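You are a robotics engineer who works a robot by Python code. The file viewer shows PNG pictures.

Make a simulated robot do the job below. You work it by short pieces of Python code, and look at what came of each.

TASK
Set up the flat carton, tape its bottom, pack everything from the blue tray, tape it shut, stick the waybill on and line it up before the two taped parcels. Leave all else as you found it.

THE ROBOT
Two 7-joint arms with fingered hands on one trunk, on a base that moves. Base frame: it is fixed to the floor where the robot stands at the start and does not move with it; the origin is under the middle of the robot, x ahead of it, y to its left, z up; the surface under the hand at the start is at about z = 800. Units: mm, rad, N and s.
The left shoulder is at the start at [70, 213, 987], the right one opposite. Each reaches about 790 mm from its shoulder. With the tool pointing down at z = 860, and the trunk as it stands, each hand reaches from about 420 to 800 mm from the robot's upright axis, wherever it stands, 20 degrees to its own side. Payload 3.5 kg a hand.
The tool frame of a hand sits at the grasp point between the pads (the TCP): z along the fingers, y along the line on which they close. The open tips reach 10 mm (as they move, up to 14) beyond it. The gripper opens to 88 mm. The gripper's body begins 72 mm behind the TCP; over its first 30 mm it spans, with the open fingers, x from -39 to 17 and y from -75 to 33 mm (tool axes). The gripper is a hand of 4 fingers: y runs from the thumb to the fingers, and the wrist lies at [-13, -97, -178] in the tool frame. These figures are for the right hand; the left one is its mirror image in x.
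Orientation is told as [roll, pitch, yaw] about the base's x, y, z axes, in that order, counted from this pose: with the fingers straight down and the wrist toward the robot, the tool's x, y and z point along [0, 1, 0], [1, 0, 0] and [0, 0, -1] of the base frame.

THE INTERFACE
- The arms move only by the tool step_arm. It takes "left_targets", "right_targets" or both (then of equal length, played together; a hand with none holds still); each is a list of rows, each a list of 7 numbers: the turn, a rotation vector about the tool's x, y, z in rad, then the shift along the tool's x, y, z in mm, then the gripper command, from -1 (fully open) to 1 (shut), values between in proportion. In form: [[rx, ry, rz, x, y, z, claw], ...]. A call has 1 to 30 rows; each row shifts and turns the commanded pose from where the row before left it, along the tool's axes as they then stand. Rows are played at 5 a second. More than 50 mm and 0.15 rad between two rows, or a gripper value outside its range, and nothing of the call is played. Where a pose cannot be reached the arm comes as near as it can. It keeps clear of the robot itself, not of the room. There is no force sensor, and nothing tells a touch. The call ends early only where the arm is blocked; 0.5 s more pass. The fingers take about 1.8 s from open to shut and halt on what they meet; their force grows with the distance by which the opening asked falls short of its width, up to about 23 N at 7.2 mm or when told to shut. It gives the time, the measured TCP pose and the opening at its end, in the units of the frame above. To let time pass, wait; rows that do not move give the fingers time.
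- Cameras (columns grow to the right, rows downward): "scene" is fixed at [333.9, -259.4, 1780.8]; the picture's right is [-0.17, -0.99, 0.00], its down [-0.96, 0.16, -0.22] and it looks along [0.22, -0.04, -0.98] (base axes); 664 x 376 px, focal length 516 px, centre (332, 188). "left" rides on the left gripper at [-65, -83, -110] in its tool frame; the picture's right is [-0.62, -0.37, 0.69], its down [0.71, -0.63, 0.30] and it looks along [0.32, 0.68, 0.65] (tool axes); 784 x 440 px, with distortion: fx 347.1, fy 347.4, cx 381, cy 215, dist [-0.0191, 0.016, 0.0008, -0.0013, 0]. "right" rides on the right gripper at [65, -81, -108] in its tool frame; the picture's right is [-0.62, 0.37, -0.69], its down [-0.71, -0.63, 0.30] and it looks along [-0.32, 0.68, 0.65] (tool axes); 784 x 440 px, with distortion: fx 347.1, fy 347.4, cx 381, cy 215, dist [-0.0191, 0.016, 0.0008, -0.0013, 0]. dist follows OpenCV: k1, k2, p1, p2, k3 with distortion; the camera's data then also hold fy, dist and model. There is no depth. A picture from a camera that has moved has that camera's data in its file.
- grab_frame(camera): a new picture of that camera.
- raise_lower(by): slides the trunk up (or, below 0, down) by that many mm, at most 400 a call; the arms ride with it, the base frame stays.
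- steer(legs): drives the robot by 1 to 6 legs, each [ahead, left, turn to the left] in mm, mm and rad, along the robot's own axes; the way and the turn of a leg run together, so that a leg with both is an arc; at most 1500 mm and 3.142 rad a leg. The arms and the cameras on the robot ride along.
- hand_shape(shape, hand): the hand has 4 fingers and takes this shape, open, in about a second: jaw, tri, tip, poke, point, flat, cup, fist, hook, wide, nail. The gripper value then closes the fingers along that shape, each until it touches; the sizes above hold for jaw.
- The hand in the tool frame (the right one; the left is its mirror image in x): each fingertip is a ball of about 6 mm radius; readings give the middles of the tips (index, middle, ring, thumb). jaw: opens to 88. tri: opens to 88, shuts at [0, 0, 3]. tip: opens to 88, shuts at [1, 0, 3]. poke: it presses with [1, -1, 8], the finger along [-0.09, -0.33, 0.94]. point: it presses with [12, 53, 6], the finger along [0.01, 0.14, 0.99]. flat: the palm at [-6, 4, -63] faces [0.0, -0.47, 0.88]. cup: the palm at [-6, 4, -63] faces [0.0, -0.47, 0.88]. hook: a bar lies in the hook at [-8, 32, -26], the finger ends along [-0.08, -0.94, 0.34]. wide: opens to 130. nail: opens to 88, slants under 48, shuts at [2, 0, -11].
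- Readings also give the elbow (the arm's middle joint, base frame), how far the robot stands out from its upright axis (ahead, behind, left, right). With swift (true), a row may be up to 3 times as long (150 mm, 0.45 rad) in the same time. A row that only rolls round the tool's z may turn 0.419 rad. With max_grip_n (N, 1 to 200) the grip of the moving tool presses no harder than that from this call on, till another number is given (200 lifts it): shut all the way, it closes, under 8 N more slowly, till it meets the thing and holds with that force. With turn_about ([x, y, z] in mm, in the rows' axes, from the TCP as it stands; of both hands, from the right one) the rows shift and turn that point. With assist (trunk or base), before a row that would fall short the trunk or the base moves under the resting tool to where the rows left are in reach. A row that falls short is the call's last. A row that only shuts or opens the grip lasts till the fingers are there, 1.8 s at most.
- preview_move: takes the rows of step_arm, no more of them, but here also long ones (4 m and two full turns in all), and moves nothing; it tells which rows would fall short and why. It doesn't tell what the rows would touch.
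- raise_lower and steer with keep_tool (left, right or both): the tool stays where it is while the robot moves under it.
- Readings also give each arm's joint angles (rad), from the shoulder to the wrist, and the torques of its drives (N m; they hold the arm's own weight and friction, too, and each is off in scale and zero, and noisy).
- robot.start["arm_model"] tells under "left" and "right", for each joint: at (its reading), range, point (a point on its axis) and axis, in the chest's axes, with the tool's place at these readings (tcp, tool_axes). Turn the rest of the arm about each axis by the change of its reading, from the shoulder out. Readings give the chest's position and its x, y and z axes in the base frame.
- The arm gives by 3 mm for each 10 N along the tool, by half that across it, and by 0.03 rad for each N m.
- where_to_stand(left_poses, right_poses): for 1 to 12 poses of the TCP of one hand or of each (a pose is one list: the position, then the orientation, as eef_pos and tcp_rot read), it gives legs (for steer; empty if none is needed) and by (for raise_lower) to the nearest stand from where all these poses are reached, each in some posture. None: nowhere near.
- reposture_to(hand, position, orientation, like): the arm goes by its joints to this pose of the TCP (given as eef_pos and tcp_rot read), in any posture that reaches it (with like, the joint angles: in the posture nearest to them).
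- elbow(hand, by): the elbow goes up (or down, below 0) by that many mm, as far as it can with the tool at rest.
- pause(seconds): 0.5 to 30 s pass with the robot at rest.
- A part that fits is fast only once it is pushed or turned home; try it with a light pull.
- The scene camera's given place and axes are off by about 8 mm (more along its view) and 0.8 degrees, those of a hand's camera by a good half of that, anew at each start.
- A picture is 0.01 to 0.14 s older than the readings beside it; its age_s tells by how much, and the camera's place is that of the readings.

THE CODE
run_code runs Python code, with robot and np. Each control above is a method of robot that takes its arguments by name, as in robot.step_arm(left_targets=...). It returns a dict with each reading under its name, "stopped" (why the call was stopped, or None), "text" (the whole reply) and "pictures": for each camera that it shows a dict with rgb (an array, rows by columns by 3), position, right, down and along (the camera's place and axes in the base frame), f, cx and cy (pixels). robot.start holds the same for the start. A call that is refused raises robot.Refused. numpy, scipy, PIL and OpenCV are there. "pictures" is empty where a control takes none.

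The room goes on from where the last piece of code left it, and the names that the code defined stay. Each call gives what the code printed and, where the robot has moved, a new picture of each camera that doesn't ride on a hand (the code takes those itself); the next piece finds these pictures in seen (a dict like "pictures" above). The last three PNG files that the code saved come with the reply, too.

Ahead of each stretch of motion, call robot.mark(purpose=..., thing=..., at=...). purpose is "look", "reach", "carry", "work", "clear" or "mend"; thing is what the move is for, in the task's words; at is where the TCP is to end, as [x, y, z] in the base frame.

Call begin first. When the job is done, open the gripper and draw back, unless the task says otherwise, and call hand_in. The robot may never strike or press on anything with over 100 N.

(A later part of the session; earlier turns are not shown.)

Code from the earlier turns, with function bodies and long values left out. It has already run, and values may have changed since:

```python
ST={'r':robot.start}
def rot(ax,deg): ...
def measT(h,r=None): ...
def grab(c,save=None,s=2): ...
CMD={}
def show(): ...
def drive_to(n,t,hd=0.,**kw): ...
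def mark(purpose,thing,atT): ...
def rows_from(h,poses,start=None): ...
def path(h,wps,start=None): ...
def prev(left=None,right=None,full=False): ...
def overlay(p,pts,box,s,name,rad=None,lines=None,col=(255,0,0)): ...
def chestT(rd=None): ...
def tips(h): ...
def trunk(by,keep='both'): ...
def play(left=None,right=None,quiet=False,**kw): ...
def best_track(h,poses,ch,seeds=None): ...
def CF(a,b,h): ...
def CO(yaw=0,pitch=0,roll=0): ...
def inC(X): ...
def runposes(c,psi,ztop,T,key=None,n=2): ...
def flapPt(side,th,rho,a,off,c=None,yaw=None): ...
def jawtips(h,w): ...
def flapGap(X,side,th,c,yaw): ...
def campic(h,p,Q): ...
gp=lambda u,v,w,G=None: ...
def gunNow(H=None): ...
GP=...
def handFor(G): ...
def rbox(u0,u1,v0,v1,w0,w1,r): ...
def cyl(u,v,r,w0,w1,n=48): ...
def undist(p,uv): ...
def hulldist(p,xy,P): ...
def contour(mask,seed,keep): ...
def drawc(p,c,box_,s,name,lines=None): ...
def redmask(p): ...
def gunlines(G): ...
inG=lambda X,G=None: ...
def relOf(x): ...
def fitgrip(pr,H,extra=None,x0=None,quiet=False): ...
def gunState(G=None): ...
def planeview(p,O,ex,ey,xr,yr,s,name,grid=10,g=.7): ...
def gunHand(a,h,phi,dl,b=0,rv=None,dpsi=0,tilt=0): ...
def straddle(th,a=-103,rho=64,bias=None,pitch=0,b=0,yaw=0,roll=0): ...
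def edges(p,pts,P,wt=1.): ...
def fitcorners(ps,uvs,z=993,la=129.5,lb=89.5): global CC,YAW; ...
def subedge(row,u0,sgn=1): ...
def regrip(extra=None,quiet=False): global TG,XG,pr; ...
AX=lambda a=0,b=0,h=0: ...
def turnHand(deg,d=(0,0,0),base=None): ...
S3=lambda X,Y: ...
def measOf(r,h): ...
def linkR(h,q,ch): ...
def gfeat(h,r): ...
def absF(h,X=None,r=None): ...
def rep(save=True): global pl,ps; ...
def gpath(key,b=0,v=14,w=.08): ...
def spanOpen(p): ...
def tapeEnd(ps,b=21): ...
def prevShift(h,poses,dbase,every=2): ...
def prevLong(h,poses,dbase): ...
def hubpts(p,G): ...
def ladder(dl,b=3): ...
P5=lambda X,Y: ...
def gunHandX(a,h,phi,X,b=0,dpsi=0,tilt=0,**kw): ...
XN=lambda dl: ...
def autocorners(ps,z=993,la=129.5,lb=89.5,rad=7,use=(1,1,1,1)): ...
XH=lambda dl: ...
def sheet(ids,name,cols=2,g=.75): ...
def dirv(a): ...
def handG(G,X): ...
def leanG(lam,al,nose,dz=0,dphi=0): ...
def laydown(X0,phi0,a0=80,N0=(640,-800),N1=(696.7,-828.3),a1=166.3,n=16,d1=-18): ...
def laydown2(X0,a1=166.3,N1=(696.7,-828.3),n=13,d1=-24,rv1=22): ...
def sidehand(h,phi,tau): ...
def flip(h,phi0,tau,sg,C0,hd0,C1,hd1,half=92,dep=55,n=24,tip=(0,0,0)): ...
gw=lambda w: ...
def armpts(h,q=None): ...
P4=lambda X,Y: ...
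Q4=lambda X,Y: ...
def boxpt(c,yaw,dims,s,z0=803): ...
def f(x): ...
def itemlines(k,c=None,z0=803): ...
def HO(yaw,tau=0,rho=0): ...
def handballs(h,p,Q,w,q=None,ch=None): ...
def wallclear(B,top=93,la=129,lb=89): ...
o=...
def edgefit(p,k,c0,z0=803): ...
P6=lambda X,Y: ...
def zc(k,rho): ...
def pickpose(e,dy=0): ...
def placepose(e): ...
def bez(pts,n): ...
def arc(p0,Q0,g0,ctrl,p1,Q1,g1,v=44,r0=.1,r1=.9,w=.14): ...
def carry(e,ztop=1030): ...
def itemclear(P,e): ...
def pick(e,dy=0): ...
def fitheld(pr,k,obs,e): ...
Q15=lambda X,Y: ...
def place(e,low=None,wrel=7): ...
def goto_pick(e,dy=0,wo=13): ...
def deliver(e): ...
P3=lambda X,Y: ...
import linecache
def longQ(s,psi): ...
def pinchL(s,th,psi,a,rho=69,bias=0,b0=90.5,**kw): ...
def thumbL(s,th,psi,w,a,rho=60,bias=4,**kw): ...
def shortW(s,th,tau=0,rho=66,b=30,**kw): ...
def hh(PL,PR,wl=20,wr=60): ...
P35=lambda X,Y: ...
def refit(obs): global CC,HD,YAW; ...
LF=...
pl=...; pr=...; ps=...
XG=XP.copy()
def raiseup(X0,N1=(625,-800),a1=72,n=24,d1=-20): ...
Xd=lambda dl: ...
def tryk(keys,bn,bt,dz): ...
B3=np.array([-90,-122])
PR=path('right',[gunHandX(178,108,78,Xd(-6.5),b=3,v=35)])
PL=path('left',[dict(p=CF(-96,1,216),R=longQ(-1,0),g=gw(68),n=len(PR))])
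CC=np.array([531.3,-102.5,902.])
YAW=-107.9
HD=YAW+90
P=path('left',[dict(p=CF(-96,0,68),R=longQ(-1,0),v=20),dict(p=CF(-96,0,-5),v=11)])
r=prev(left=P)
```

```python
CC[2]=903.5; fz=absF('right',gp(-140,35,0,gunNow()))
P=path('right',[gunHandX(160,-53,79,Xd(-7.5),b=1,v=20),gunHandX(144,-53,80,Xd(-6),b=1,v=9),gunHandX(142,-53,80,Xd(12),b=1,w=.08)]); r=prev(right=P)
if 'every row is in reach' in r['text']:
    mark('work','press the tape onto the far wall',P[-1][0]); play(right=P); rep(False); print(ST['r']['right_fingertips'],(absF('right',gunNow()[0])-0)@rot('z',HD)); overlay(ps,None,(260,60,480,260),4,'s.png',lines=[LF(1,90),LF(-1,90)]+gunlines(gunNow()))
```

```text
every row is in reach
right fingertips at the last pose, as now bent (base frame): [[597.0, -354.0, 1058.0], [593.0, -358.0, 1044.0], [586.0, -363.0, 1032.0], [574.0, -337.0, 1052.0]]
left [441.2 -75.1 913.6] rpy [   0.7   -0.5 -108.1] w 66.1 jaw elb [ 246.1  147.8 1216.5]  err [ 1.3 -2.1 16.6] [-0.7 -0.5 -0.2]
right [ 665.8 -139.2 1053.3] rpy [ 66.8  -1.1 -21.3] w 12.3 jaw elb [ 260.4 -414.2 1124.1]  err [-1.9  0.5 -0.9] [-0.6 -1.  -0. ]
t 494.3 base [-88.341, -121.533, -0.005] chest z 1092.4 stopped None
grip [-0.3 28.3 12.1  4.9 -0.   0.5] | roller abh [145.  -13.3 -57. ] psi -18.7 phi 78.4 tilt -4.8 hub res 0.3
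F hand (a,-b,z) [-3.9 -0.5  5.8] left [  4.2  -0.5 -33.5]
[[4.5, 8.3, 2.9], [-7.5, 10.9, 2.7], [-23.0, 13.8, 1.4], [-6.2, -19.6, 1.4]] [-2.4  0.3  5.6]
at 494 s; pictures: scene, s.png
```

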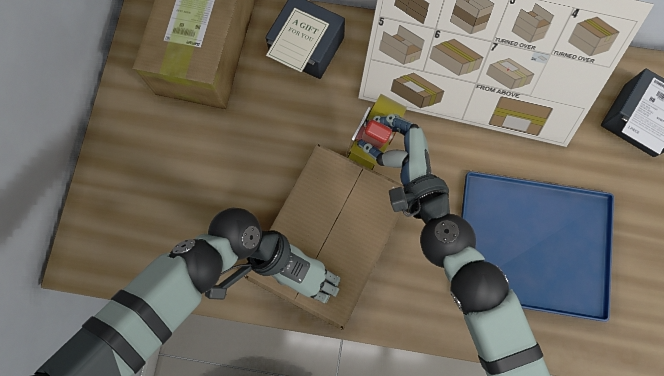

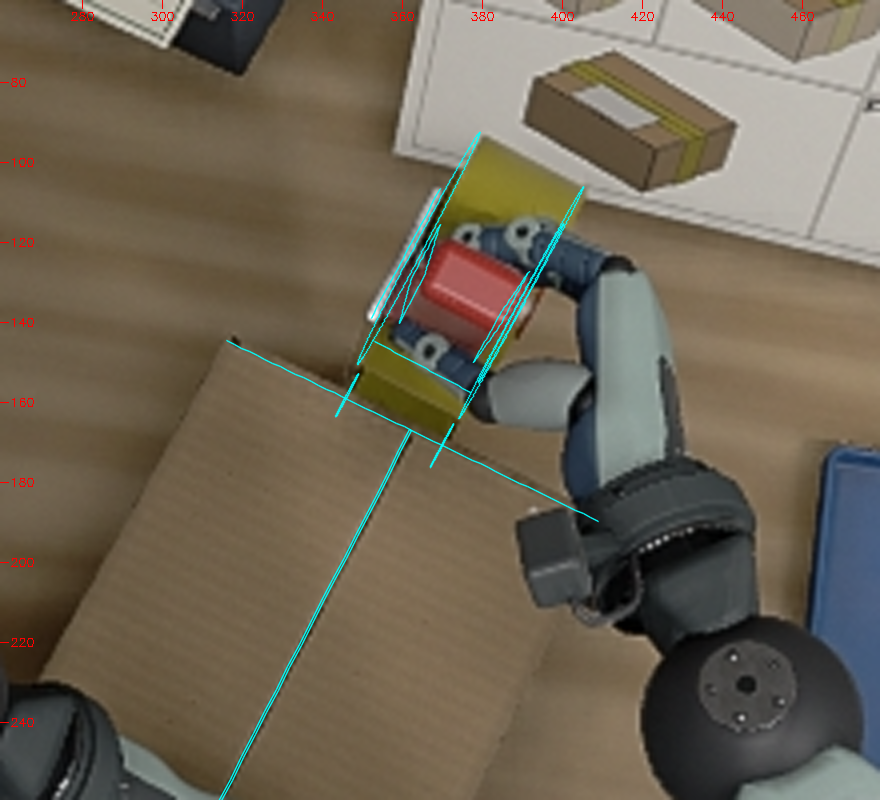

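```python
k1=turnHand(-17,(4,6,0)); k2=turnHand(-17,(4,14,2)); k3=turnHand(12,(0,14,4))
P=path('right',[dict(**k1,w=.11),dict(**k2,n=1),dict(**k3,w=.09)]); r=prev(right=P)
if 'every row is in reach' in r['text']:
    play(right=P); rep(False); print(ST['r']['right_fingertips'],(absF('right',gunNow()[0])-0)@rot('z',HD)); overlay(ps,None,(260,60,480,260),4,'s.png',lines=[LF(1,90),LF(-1,90)]+gunlines(gunNow()))
```

```text
every row is in reach
right fingertips at the last pose, as now bent (base frame): [[586.0, -364.0, 1060.0], [583.0, -368.0, 1047.0], [578.0, -374.0, 1034.0], [561.0, -349.0, 1055.0]]
left [442.2 -71.9 913.2] rpy [   0.9   -0.9 -108. ] w 67.9 jaw elb [ 247.5  150.4 1214.3]  err [ 2.3  1.1 16.2] [-1.1 -0.6 -0. ]
right [ 662.1 -153.  1058.9] rpy [ 66.2  10.3 -21.6] w 12.1 jaw elb [ 263.6 -408.2 1137.2]  err [-1.3  0.1  0.7] [-0.7 -1.6 -0.2]
t 496.8 base [-88.246, -121.5, -0.005] chest z 1095.6 stopped None
grip [ 0.7 29.7 23.2  4.9  0.7 -1.7] | roller abh [143.8  -5.3 -51.7] psi -18.1 phi 78.7 tilt -5.9 hub res 0.0
F hand (a,-b,z) [-9.3 -2.4  6.1] left [  4.2  -5.  -33.7]
[[3.7, 8.6, 2.2], [-8.5, 13.7, 4.2], [-22.8, 18.1, 0.4], [-5.9, -17.6, 2.6]] [-6.  -0.4  6. ]
at 497 s; pictures: scene, s.png
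```

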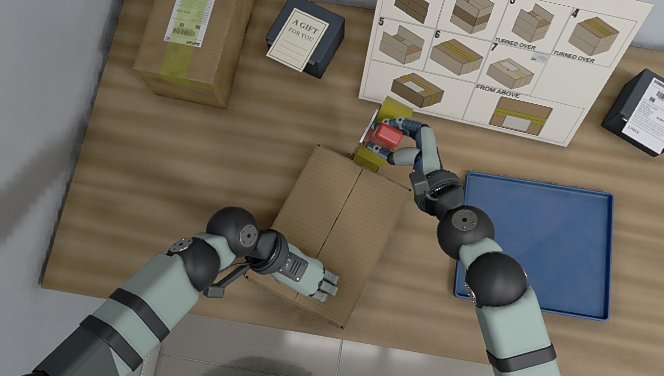

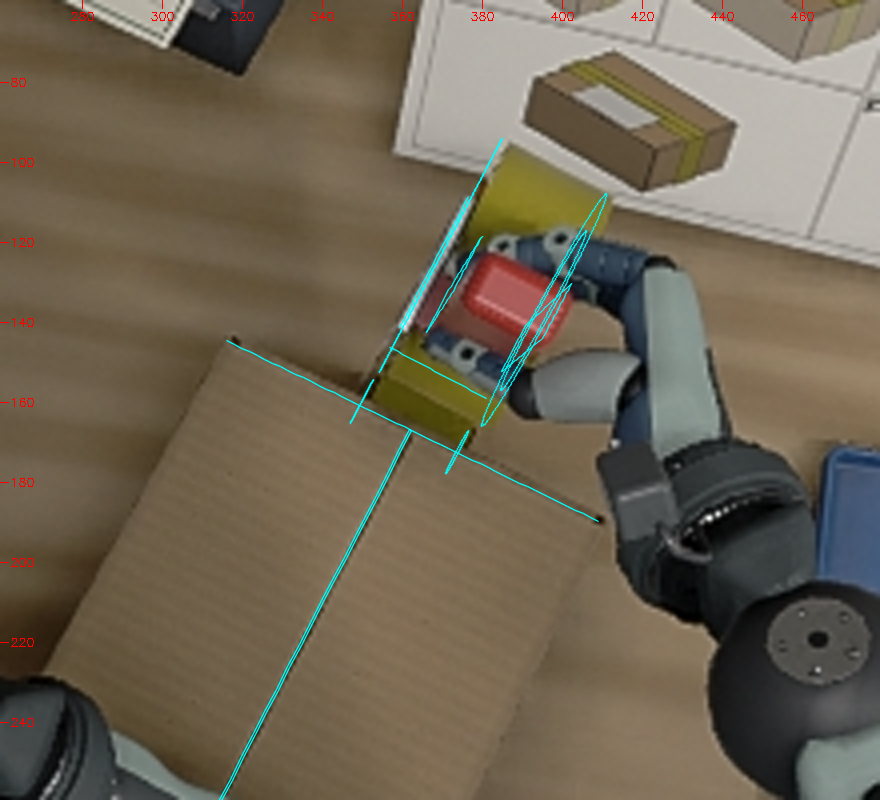

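```python
X1=XG.copy(); Xr=lambda rv,dl:np.array([0.3,rv,dl,4.5,.7,-1.5])
W=[dict(d=AX(0,2,45),v=11),gunHandX(143,-2,66,Xr(28.5,16),b=0,tilt=-4,v=12,w=.08),gunHandX(139,7,60,Xr(27,10),b=0,tilt=-2,v=10,w=.07),gunHandX(127,10.5,57,Xr(26,6),b=0,tilt=-1,v=9),gunHandX(92,9.5,56,Xr(26,6),b=0,v=12)]
P=path('right',W); r=prev(right=P); print(len(P),hh([(*CMD['left'],1)],P,68,20))
if 'every row is in reach' in r['text']:
    mark('work','roll the tape up the far wall and onto the top seam',P[-1][0]); play(right=P); rep(True); print(ST['r']['right_fingertips']); overlay(ps,None,(260,60,480,260),4,'s.png',lines=[LF(1,90),LF(-1,90)]+gunlines(gunNow()))
```

```text
every row is in reach
right fingertips at the last pose, as now bent (base frame): [[484.0, -269.0, 1107.0], [491.0, -279.0, 1099.0], [492.0, -292.0, 1092.0], [467.0, -262.0, 1086.0]]
22 74.78145190128443
left [442.2 -74.4 912.7] rpy [   0.7   -0.7 -107.9] w 68.6 jaw elb [ 248.6  147.9 1212.8]  err [ 2.2 -1.4 15.7] [-0.9 -0.4  0. ]
right [ 535.3  -97.9 1101.5] rpy [ 64.1 -30.  -18. ] w 13.4 jaw elb [ 230.6 -479.6 1143. ]  err [-4.4 -1.2 -0.4] [-0.4 -0.5  0.2]
t 501.7 base [-88.341, -121.533, -0.005] chest z 1091.9 stopped None
grip [-7.8 26.7  6.9 -2.8  5.  -5. ] | roller abh [89.6 -2.4 15.6] psi -10.4 phi 56.6 tilt 3.8 hub res 5.9
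F hand (a,-b,z) [ 0.7  1.7 -0.5] left [  1.1  -0.9 -30.7]
[[6.2, 11.1, 2.5], [-8.5, 12.9, 3.5], [-23.8, 13.6, -0.6], [4.7, -15.5, 2.2]]
at 502 s; pictures: scene, l.png, s.png
```

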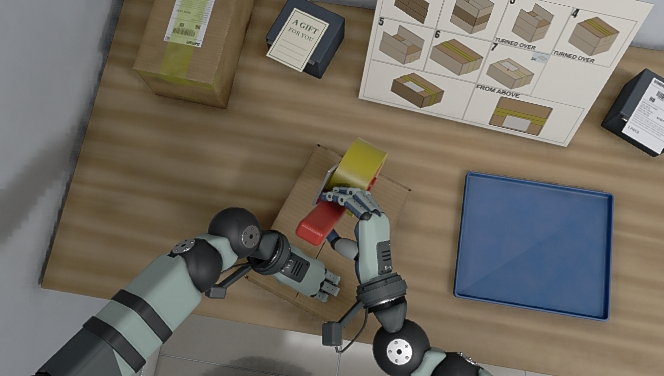

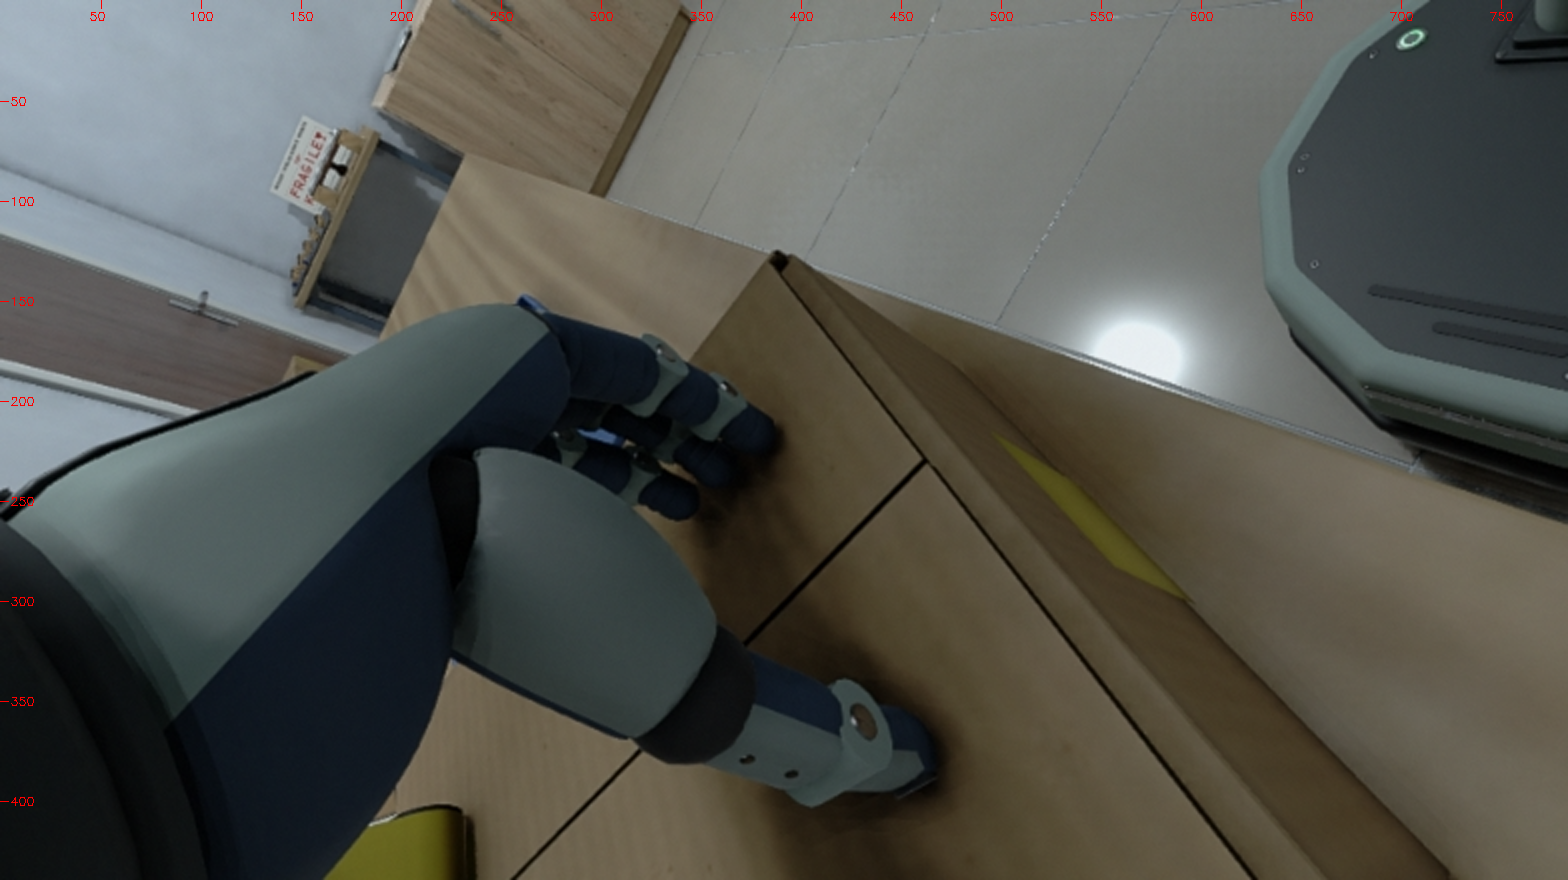

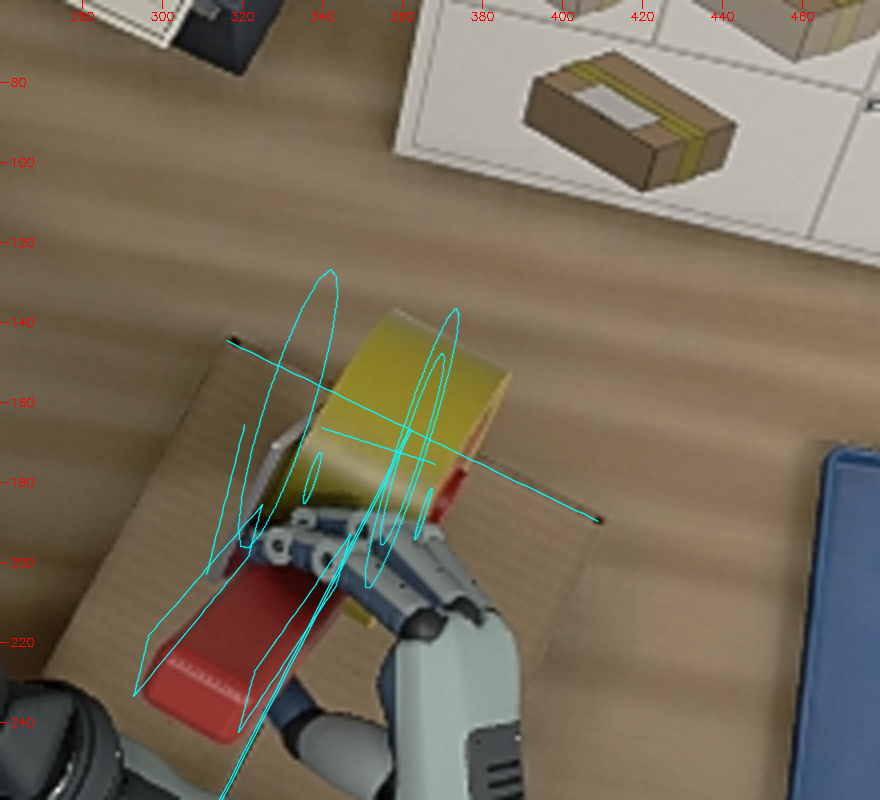

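```python
XG=np.array([0,21,0,3,0,-1.]); TG=relOf(XG); regrip(); regrip()
overlay(ps,None,(260,100,440,280),5,'s.png',lines=[LF(1,90),LF(-1,90)]+gunlines(gunNow())); overlay(pr,None,(0,0,784,440),1.5,'r.png',lines=gunlines(gunNow())); overlay(pl,None,(100,330,400,440),4,'l.png',lines=gunlines(gunNow())+[[CF(131,0,0),CF(-131,0,0)]])
```

```text
grip [ 2.8 24.6  2.4 -0.6  0.9 -0.2] | roller abh [78.   5.3 10.5] psi -21.1 phi 58.3 tilt -0.1 hub res 0.3
grip [ 2.8 24.5  2.4 -0.6  0.9 -0.2] | roller abh [78.   5.4 10.5] psi -21.2 phi 58.3 tilt -0.1 hub res 0.3
at 502 s; pictures: s.png, r.png, l.png
```

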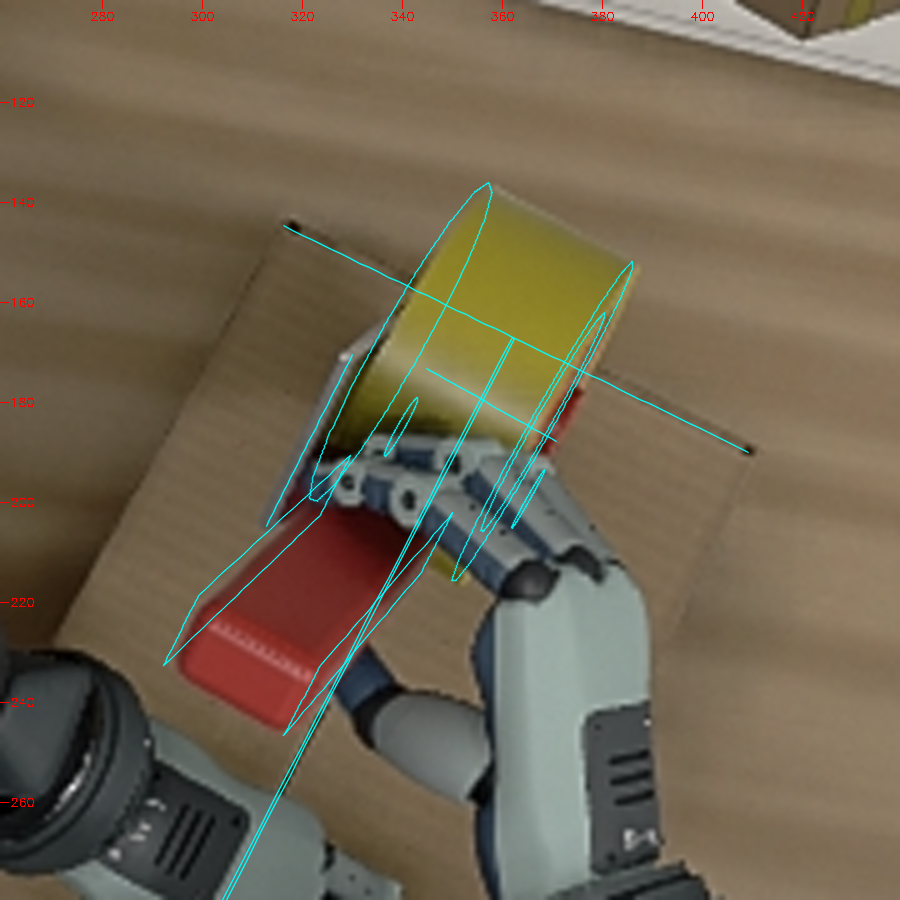

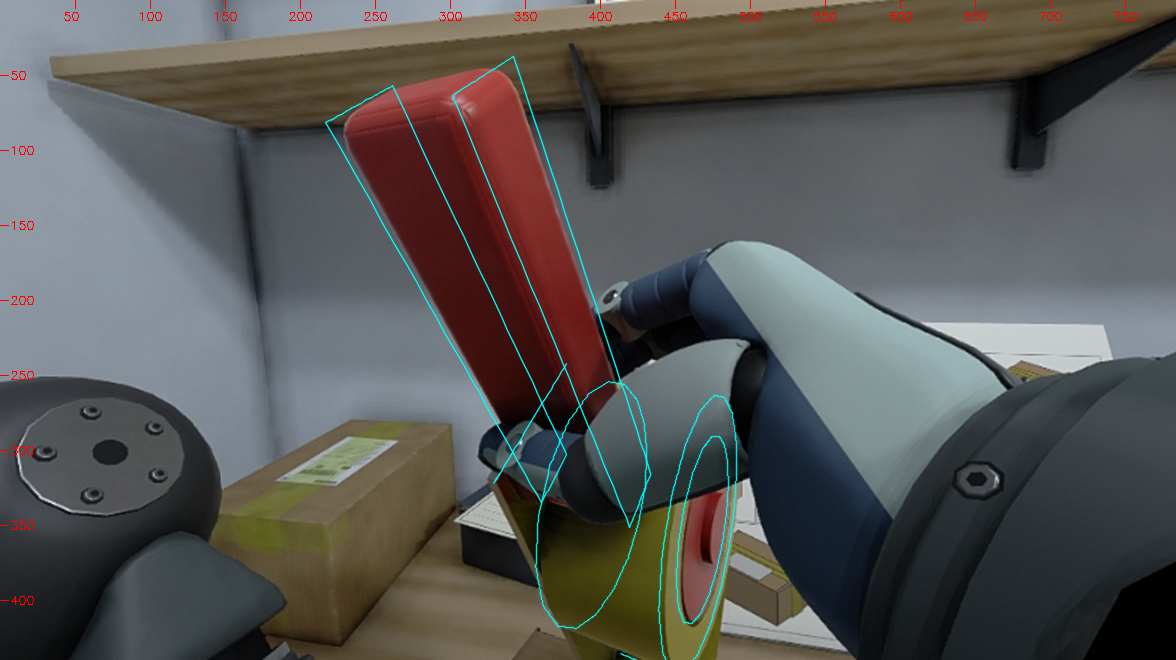

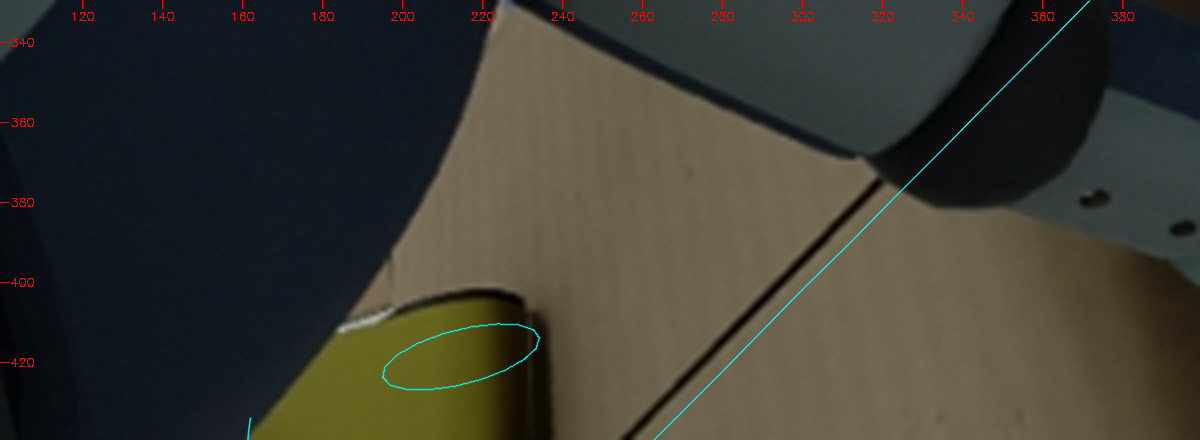

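```python
def gunclear(P,X,wl):
    LB_=handballs('left',*measT('left'),wl); t=relOf(X); 
    return min(np.linalg.norm((p+Q@t[0])+GP@(Q@t[1]).T-c,axis=1).min()-r for p,Q,_ in P for c,r in LB_)
Xr=lambda rv,dl:np.array([2,rv,dl,0,.8,-.5])
P=path('right',[gunHandX(68,8.5,56,Xr(25,9),b=3,dpsi=-1,v=10,w=.06),gunHandX(8,8.5,56,Xr(25,9),b=2,dpsi=-1,v=13)]); r=prev(right=P); print(len(P),hh([(*measT('left'),1)],P,68,20),gunclear(P,Xr(25,9),68))
if 'every row is in reach' in r['text'] and gunclear(P,Xr(25,9),68)>10:
    mark('work','roll the tape along the top seam',P[-1][0]); play(right=P); XG=Xr(25,7); TG=relOf(XG); rep(True); overlay(ps,None,(240,100,440,340),4,'s.png',lines=gunlines(gunNow()))
```

```text
every row is in reach
right fingertips at the last pose, as now bent (base frame): [[422.0, -221.0, 1104.0], [423.0, -230.0, 1093.0], [422.0, -242.0, 1082.0], [401.0, -208.0, 1091.0]]
8 37.03549564728908 16.6330657128523
left [442.2 -74.4 912.7] rpy [   0.7   -0.7 -107.9] w 68.6 jaw elb [ 246.6  148.1 1213.3]  err [ 2.2 -1.4 15.7] [-0.9 -0.4  0. ]
right [ 459.3  -74.6 1097.3] rpy [ 64.2 -26.9 -18.2] w 13.2 jaw elb [ 229.1 -478.9 1148.7]  err [-2.1 -1.5  0.3] [-0.7 -0.5 -0.3]
t 503.8 base [-88.341, -121.533, -0.005] chest z 1092.4 stopped None
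grip [-0.3 25.4 11.4  1.3  0.6 -0.6] | roller abh [15.   5.8 11.6] psi -16.6 phi 53.5 tilt 1.5 hub res 0.3
F hand (a,-b,z) [ 1.1  2.7 -0.3] left [  1.   -1.  -30.2]
at 504 s; pictures: scene, l.png, s.png
```

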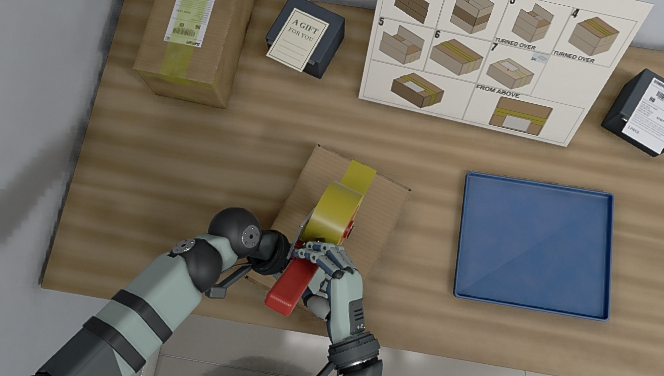

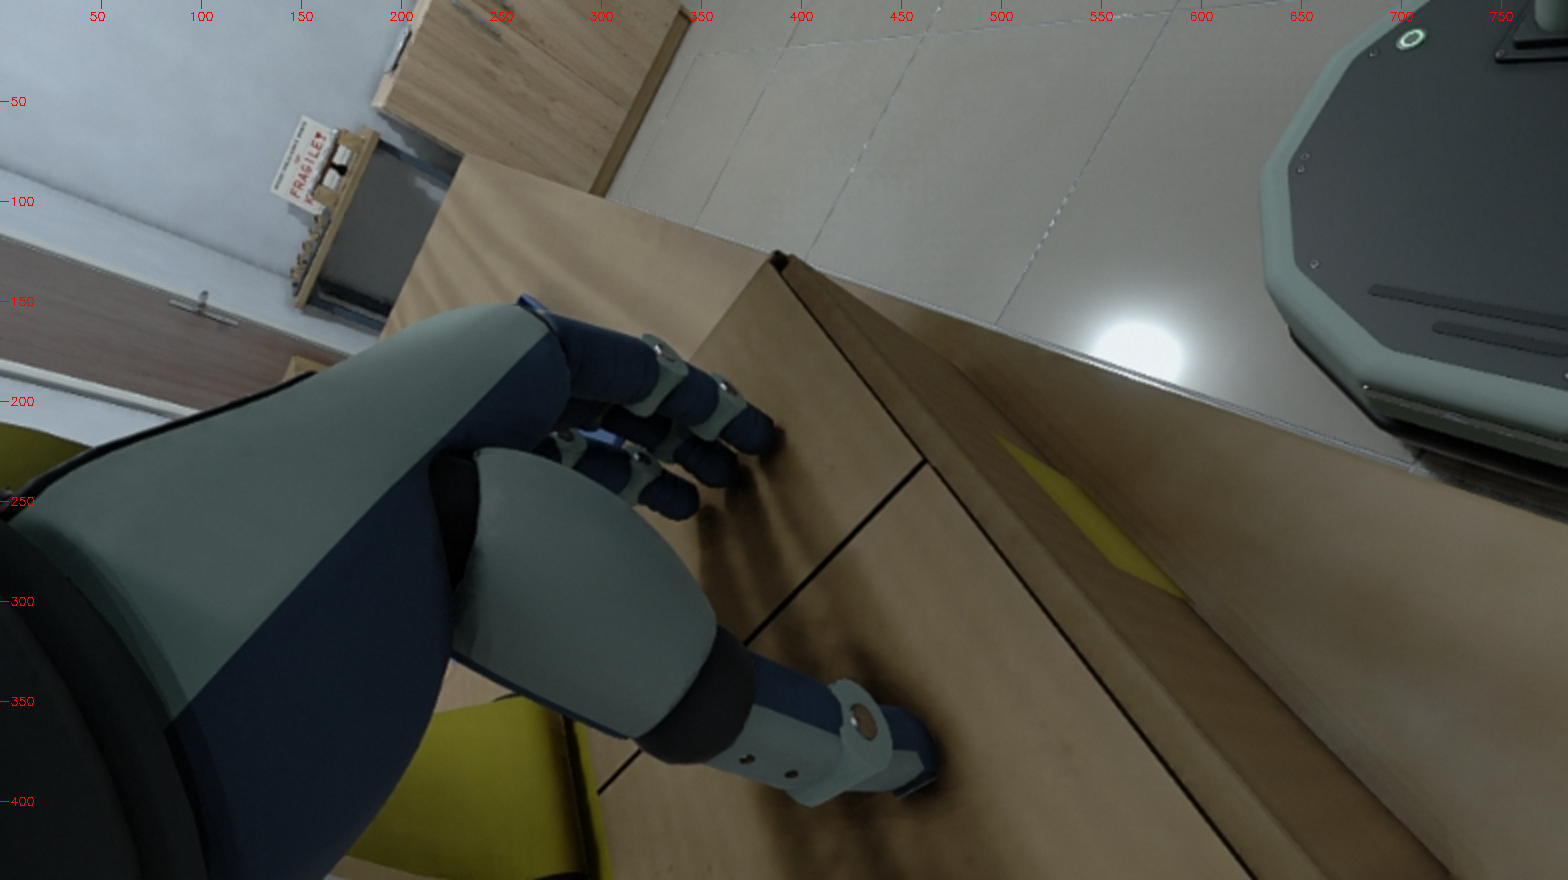

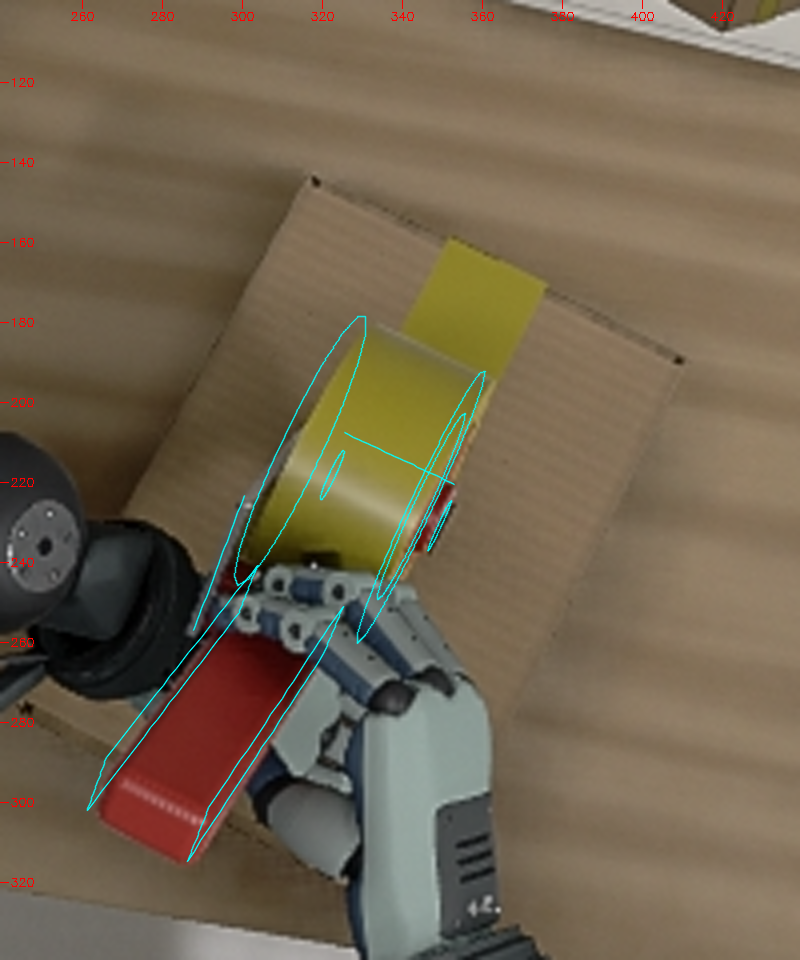

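```python
QL=CO(15,-12)
P=path('left',[dict(p=CF(-98,0,22),v=14),dict(p=CF(-102,-50,26),g=gw(30),v=25),dict(p=CF(-80,-78,28),R=QL,g=gw(4),v=20),dict(p=CF(-42,-72,22),v=22),dict(n=2),dict(p=CF(-40,-71,-5),v=8)]); r=prev(left=P)
t=relOf(XG); G=gunNow(); pts=G[0]+GP@G[1].T
print(min(np.linalg.norm(pts-c,axis=1).min()-r_ for p,Q,g in P for c,r_ in handballs('left',p+[0,0,3],Q,(1-g)*44)),hh(P,[(*measT('right'),1)],50,20))
if 'every row is in reach' in r['text']:
    mark('work','hold the carton by its left flap',P[-1][0]); play(left=P); rep(True); print(inC(tips('left')).round(1)); overlay(ps,None,(240,100,440,340),4,'s.png',lines=[LF(1,90),LF(-1,90)])
```

```text
every row is in reach
left fingertips at the last pose, as now bent (base frame): [[461.0, -224.0, 903.0], [474.0, -231.0, 903.0], [487.0, -235.0, 905.0], [496.0, -151.0, 887.0]]
16.349659654397065 31.127073904673182
left [515.4 -16.8 914.5] rpy [  0.6 -12.2 -93. ] w 4.8 jaw elb [ 257.9  180.9 1149.3]  err [ 0.3  5.8 16. ] [-0.2 -0.6  0. ]
right [ 457.9  -71.7 1096.8] rpy [ 64.2 -27.2 -18.1] w 13.2 jaw elb [ 230.4 -478.3 1151. ]  err [-3.6  1.4 -0.2] [-0.8 -0.8 -0.2]
t 507.7 base [-88.279, -121.405, -0.005] chest z 1093.6 stopped None
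grip [ 0.  25.  11.2  2.   1.8 -1.5] | roller abh [14.7  4.3 11.1] psi -17.0 phi 53.3 tilt 1.8 hub res 0.2
F hand (a,-b,z) [ 1.3  2.7 -1.5] left [  5.1  -9.4 -27.6]
[[-42.5 -66.7   8.8]
 [-30.9 -71.    9.7]
 [-16.6 -73.7  13. ]
 [-44.3 -78.9   9.7]]
at 508 s; pictures: scene, l.png, s.png
```

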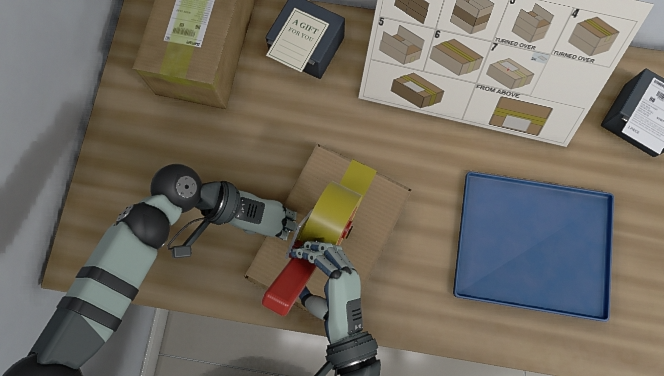

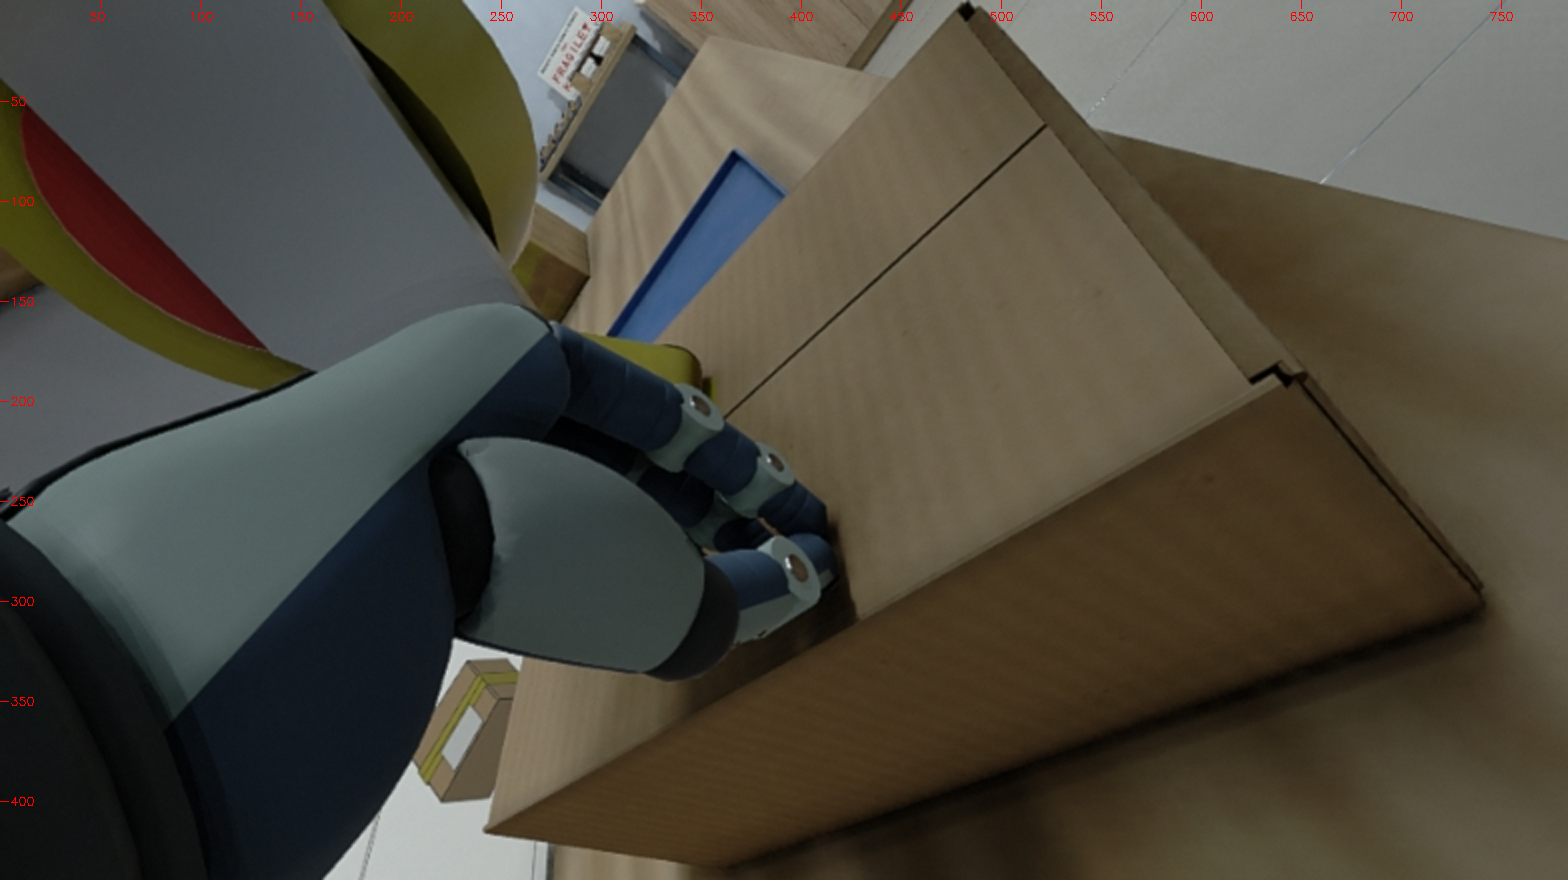

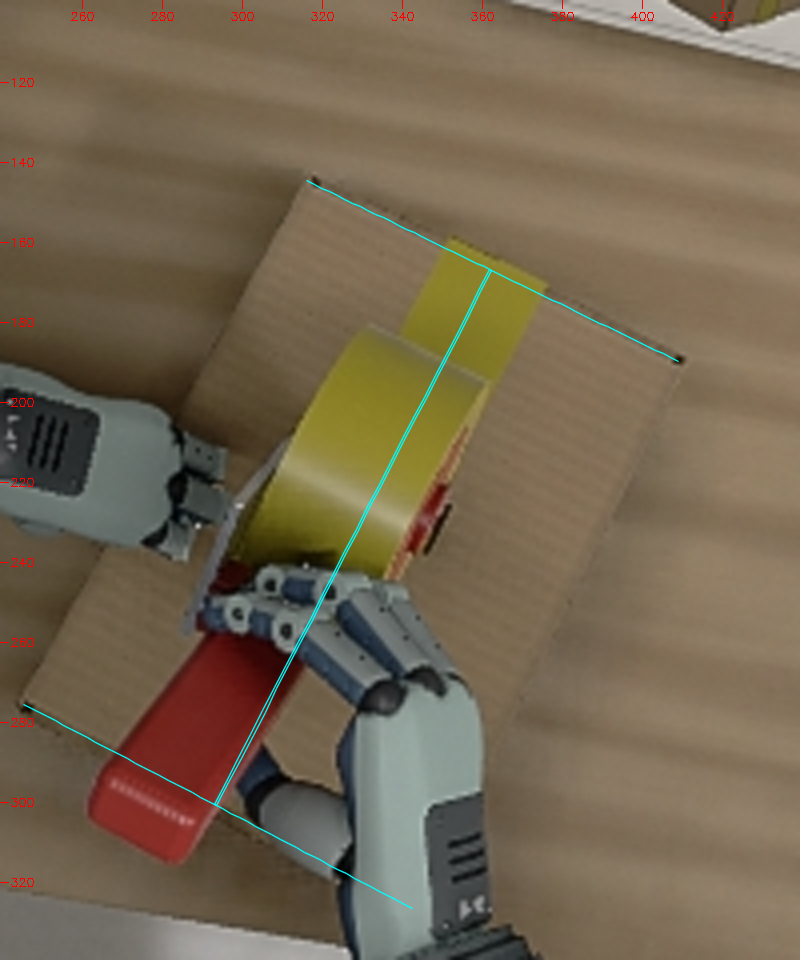

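```python
Xr=lambda rv,dl:np.array([0.5,rv,dl,2,1.2,-1.])
K1=[(-60,8.5,53,13),(-92,8.5,48,15),(-106,9,36,18),(-113,9.5,22,18),(-113,10,5,16)]
K2=[(-114,10,-10,13),(-118,10,-25,10),(-127,10,-36,8),(-137,6,-41,7),(-141,-5,-42,7),(-141,-50,-42,7)]
W1=[gunHandX(a,h,ph,Xr(25,dl),b=1,dpsi=-1.5,v=16,w=.09) for a,h,ph,dl in K1]; W2=[gunHandX(a,h,ph,Xr(25,dl),b=1,v=14,w=.08) for a,h,ph,dl in K2]
print(robot.preview_move(right_targets=rows_from('right',[(k['p'],k['R'],1) for k in W1+W2]))['text'].split('\n')[0][:260])
P=path('right',W1); r=prev(right=P); print(len(P),gunclear(P,Xr(25,14),5))
```

```text
right hand would fall short: row 4, 5, 6, 7, 8, 9, 10, 11 (row 4: joint 6 at its end (1 is at the shoulder); short by 26.0 mm and 0.105 rad; another posture of the arm reaches the last pose; with assist the robot looks for a place from which the rows are in re
right hand would fall short: row 16, 17, 18, 19, 20, 21 (row 16: joint 6 at its end (1 is at the shoulder); short by 11.0 mm and 0.052 rad; another posture of the arm reaches the last pose; with assist the robot looks for a place from which the rows are in reach)
right fingertips at the last pose, as now bent (base frame): [[230.0, -72.0, 975.0], [236.0, -85.0, 972.0], [240.0, -100.0, 971.0], [226.0, -71.0, 946.0]]
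21 28.189094207247713
at 508 s; pictures: scene
```

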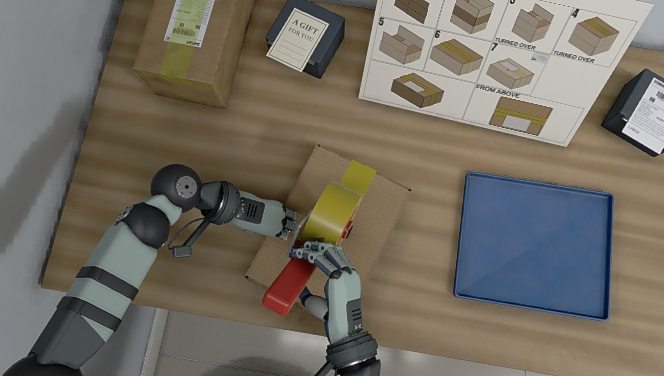

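```python
print(np.round(ST['r']['right_joint angles'],2),armpts('right'))
def pv(W,d=(0,0,0)): return robot.preview_move(right_targets=rows_from('right',[(k['p']-np.array(d),k['R'],1) for k in W]))['text'].split('\n')[0].replace('right hand would fall short','X')[:150]
for dd in (0,-6,-12):
  for d in [(0,0,0),(0,0,25),(0,0,-25),(-25,0,0),(-50,0,0),(0,-40,0)]:
    W=[gunHandX(a,h,ph,Xr(25,dl+dd),b=1) for a,h,ph,dl in K1+K2]; print(dd,d,pv(W,d))
W=[gunHandX(a,h,ph,Xr(25,dl),b=1) for a,h,ph,dl in K1+K2]; o=best_track('right',[(k['p'],k['R'],1) for k in W],chestT(),seeds=[list(ST['r']['right_joint angles']),[1.3,.3,1.5,1.8,-.4,0,-1.5]]); print(np.round(o[0],2),o[1:])
```

```text
[ 1.8  0.6  1.4  2.1  0.2  0.9 -0.3] {'elb': array([ 229.2, -476.4, 1152.1]), 'j5': array([ 283.5, -260.3, 1135. ]), 'j6': array([ 294.2, -192.1, 1113.5]), 'j7': array([ 342.7, -166.3, 1111.5]), 'cam': array([ 319.2,  -99.6, 1155.9])}
0 (0, 0, 0) X: row 4, 5, 6, 7, 8, 9, 10, 11 (row 4: joint 6 at its end (1 is at the shoulder); short by 23.0 mm and 0.105 rad; another posture of the arm reaches 
0 (0, 0, 25) X: row 4, 5, 6, 7, 8, 9, 10, 11 (row 4: joint 6 at its end (1 is at the shoulder); short by 27.0 mm and 0.122 rad; another posture of the arm reaches 
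0 (0, 0, -25) X: row 4, 5, 6, 7, 8, 9, 10, 11 (row 4: joint 6 at its end (1 is at the shoulder); short by 13.0 mm and 0.052 rad; another posture of the arm reaches 
0 (-25, 0, 0) X: row 4, 5, 6, 7, 8, 9, 10, 11 (row 4: joint 6 at its end (1 is at the shoulder); short by 7.0 mm and 0.035 rad; another posture of the arm reaches t
0 (-50, 0, 0) X: row 5, 6, 7, 8, 9, 10, 11 (row 5: joint 6 at its end (1 is at the shoulder); short by 51.0 mm and 0.279 rad; another posture of the arm reaches the
0 (0, -40, 0) X: row 4, 5, 6, 7, 8, 9, 10, 11 (row 4: joint 6 at its end (1 is at the shoulder); short by 15.0 mm and 0.07 rad; another posture of the arm reaches t
-6 (0, 0, 0) X: row 4, 5, 6, 7, 8, 9, 10, 11 (row 4: joint 6 at its end (1 is at the shoulder); short by 24.0 mm and 0.105 rad; another posture of the arm reaches 
-6 (0, 0, 25) X: row 4, 5, 6, 7, 8, 9, 10, 11 (row 4: joint 6 at its end (1 is at the shoulder); short by 32.0 mm and 0.14 rad; another posture of the arm reaches t
-6 (0, 0, -25) X: row 4, 5, 6, 7, 8, 9, 10, 11 (row 4: joint 6 at its end (1 is at the shoulder); short by 18.0 mm and 0.07 rad; another posture of the arm reaches t
-6 (-25, 0, 0) X: row 4, 5, 6, 7, 8, 9, 10, 11 (row 4: joint 6 at its end (1 is at the shoulder); short by 10.0 mm and 0.035 rad; another posture of the arm reaches 
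-6 (-50, 0, 0) every row is in reach
-6 (0, -40, 0) X: row 4, 5, 6, 7, 8, 9, 10, 11 (row 4: joint 6 at its end (1 is at the shoulder); short by 18.0 mm and 0.07 rad; another posture of the arm reaches t
-12 (0, 0, 0) X: row 4, 5, 6, 7, 8, 9, 10, 11 (row 4: joint 6 at its end (1 is at the shoulder); short by 29.0 mm and 0.122 rad; another posture of the arm reaches 
-12 (0, 0, 25) X: row 4, 5, 6, 7, 8, 9, 10, 11 (row 4: joint 6 at its end (1 is at the shoulder); short by 38.0 mm and 0.175 rad; another posture of the arm reaches 
-12 (0, 0, -25) X: row 4, 5, 6, 7, 8, 9, 10, 11 (row 4: joint 6 at its end (1 is at the shoulder); short by 20.0 mm and 0.087 rad; another posture of the arm reaches 
-12 (-25, 0, 0) every row is in reach
-12 (-50, 0, 0) every row is in reach
-12 (0, -40, 0) X: row 4, 5, 6, 7, 8, 9, 10, 11 (row 4: joint 6 at its end (1 is at the shoulder); short by 20.0 mm and 0.087 rad; another posture of the arm reaches 
Traceback (most recent call last):
  File "code245", line 6, in <module>
    W=[gunHandX(a,h,ph,Xr(25,dl),b=1) for a,h,ph,dl in K1+K2]; o=best_track('right',[(k['p'],k['R'],1) for k in W],chestT(),seeds=[list(ST['r']['right_joint angles']),[1.3,.3,1.5,1.8,-.4,0,-1.5]]); print(np.round(o[0],2),o[1:])
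                                                                                                                                                                                                                     ~^^^
TypeError: 'NoneType' object is not subscriptable
at 508 s; pictures: scene
```

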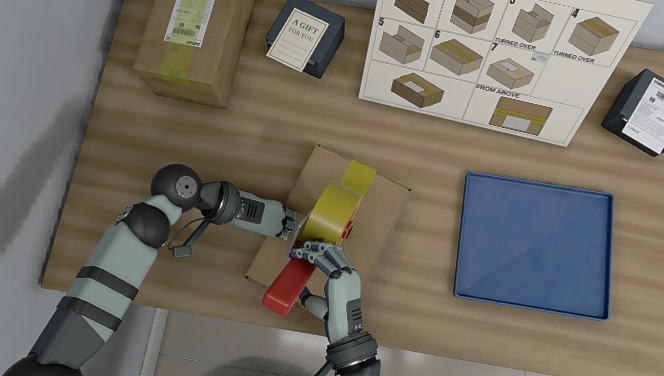

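```python
def fine(K,b=1,dpsi=0,rv=25,v=22,w=.12): return path('right',[gunHandX(a,h,ph,Xr(rv,dl),b=b,dpsi=dpsi,v=v,w=w) for a,h,ph,dl in K])
def pvP(P):
    if len(P)>30: P=[P[int(round(i))] for i in np.linspace(0,len(P)-1,30)]
    return robot.preview_move(right_targets=rows_from('right',P))['text'].split('\n')[0].replace('right hand would fall short','X')[:170]
tail=lambda d:[(-118,10,-25,d),(-127,10,-36,8),(-137,6,-41,7),(-141,-5,-42,7),(-141,-50,-42,7)]
C={'A':[(-10,8.5,45,15),(-30,9,30,18),(-50,9.5,12,20),(-75,10,-2,20),(-100,10,-10,20),(-114,10,-17,18)]+tail(14),
'B':[(-10,8.5,40,16),(-20,9,20,20),(-40,9.5,3,22),(-75,10,-5,22),(-100,10,-11,22),(-114,10,-18,20)]+tail(14),
'C':[(-60,8.5,53,12),(-112,8.5,53,12),(-100,9,40,5),(-85,9.5,22,0),(-85,10,5,0),(-100,10,-10,3)]+tail(6),
'D':[(-60,8.5,55,10),(-112,8.5,55,10),(-105,9,42,0),(-98,9.5,22,0),(-98,10,5,0),(-104,10,-10,3)]+tail(6),
'E':[(-30,8.5,45,14),(-55,9,28,14),(-70,9.5,10,16),(-85,10,-4,18),(-103,10,-12,18),(-114,10,-19,18)]+tail(14)}
for k_,K in C.items(): print(k_,pvP(fine(K)))
```

```text
A every row is in reach
B every row is in reach
C X: row 13, 14, 15, 16, 17, 18, 19, 20, 21, 22, 23, 24, 25, 26, 27, 28, 29, 30 (row 13: joint 6 at its end (1 is at the shoulder); short by 11.0 mm and 0.087 rad; another 
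D X: row 14, 15, 16, 17, 18, 19, 20, 21, 22, 23, 24, 25, 26, 27, 28, 29, 30 (row 14: joint 6 at its end (1 is at the shoulder); short by 14.0 mm and 0.07 rad; another postu
E every row is in reach
at 508 s; pictures: scene
```

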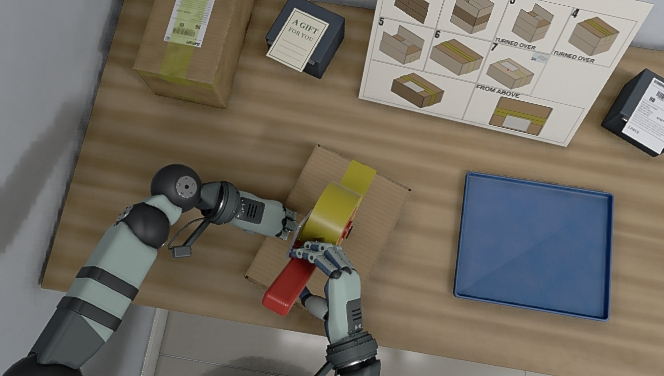

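```python
import inspect
rep()
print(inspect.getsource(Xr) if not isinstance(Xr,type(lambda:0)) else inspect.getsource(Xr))
grab('right','r.png'); grab('scene','s.png',2)
show()
```

```text
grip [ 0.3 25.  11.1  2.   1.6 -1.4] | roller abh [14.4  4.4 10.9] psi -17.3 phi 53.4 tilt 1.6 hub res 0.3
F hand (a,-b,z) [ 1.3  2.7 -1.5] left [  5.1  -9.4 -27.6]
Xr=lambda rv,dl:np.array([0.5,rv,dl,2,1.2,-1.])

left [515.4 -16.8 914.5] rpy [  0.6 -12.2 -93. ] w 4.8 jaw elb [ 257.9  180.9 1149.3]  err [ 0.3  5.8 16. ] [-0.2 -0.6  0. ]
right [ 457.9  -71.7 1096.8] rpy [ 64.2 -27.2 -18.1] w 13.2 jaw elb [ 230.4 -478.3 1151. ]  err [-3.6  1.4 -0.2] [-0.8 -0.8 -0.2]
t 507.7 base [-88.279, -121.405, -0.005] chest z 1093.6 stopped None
at 508 s; pictures: l.png, r.png, s.png
```

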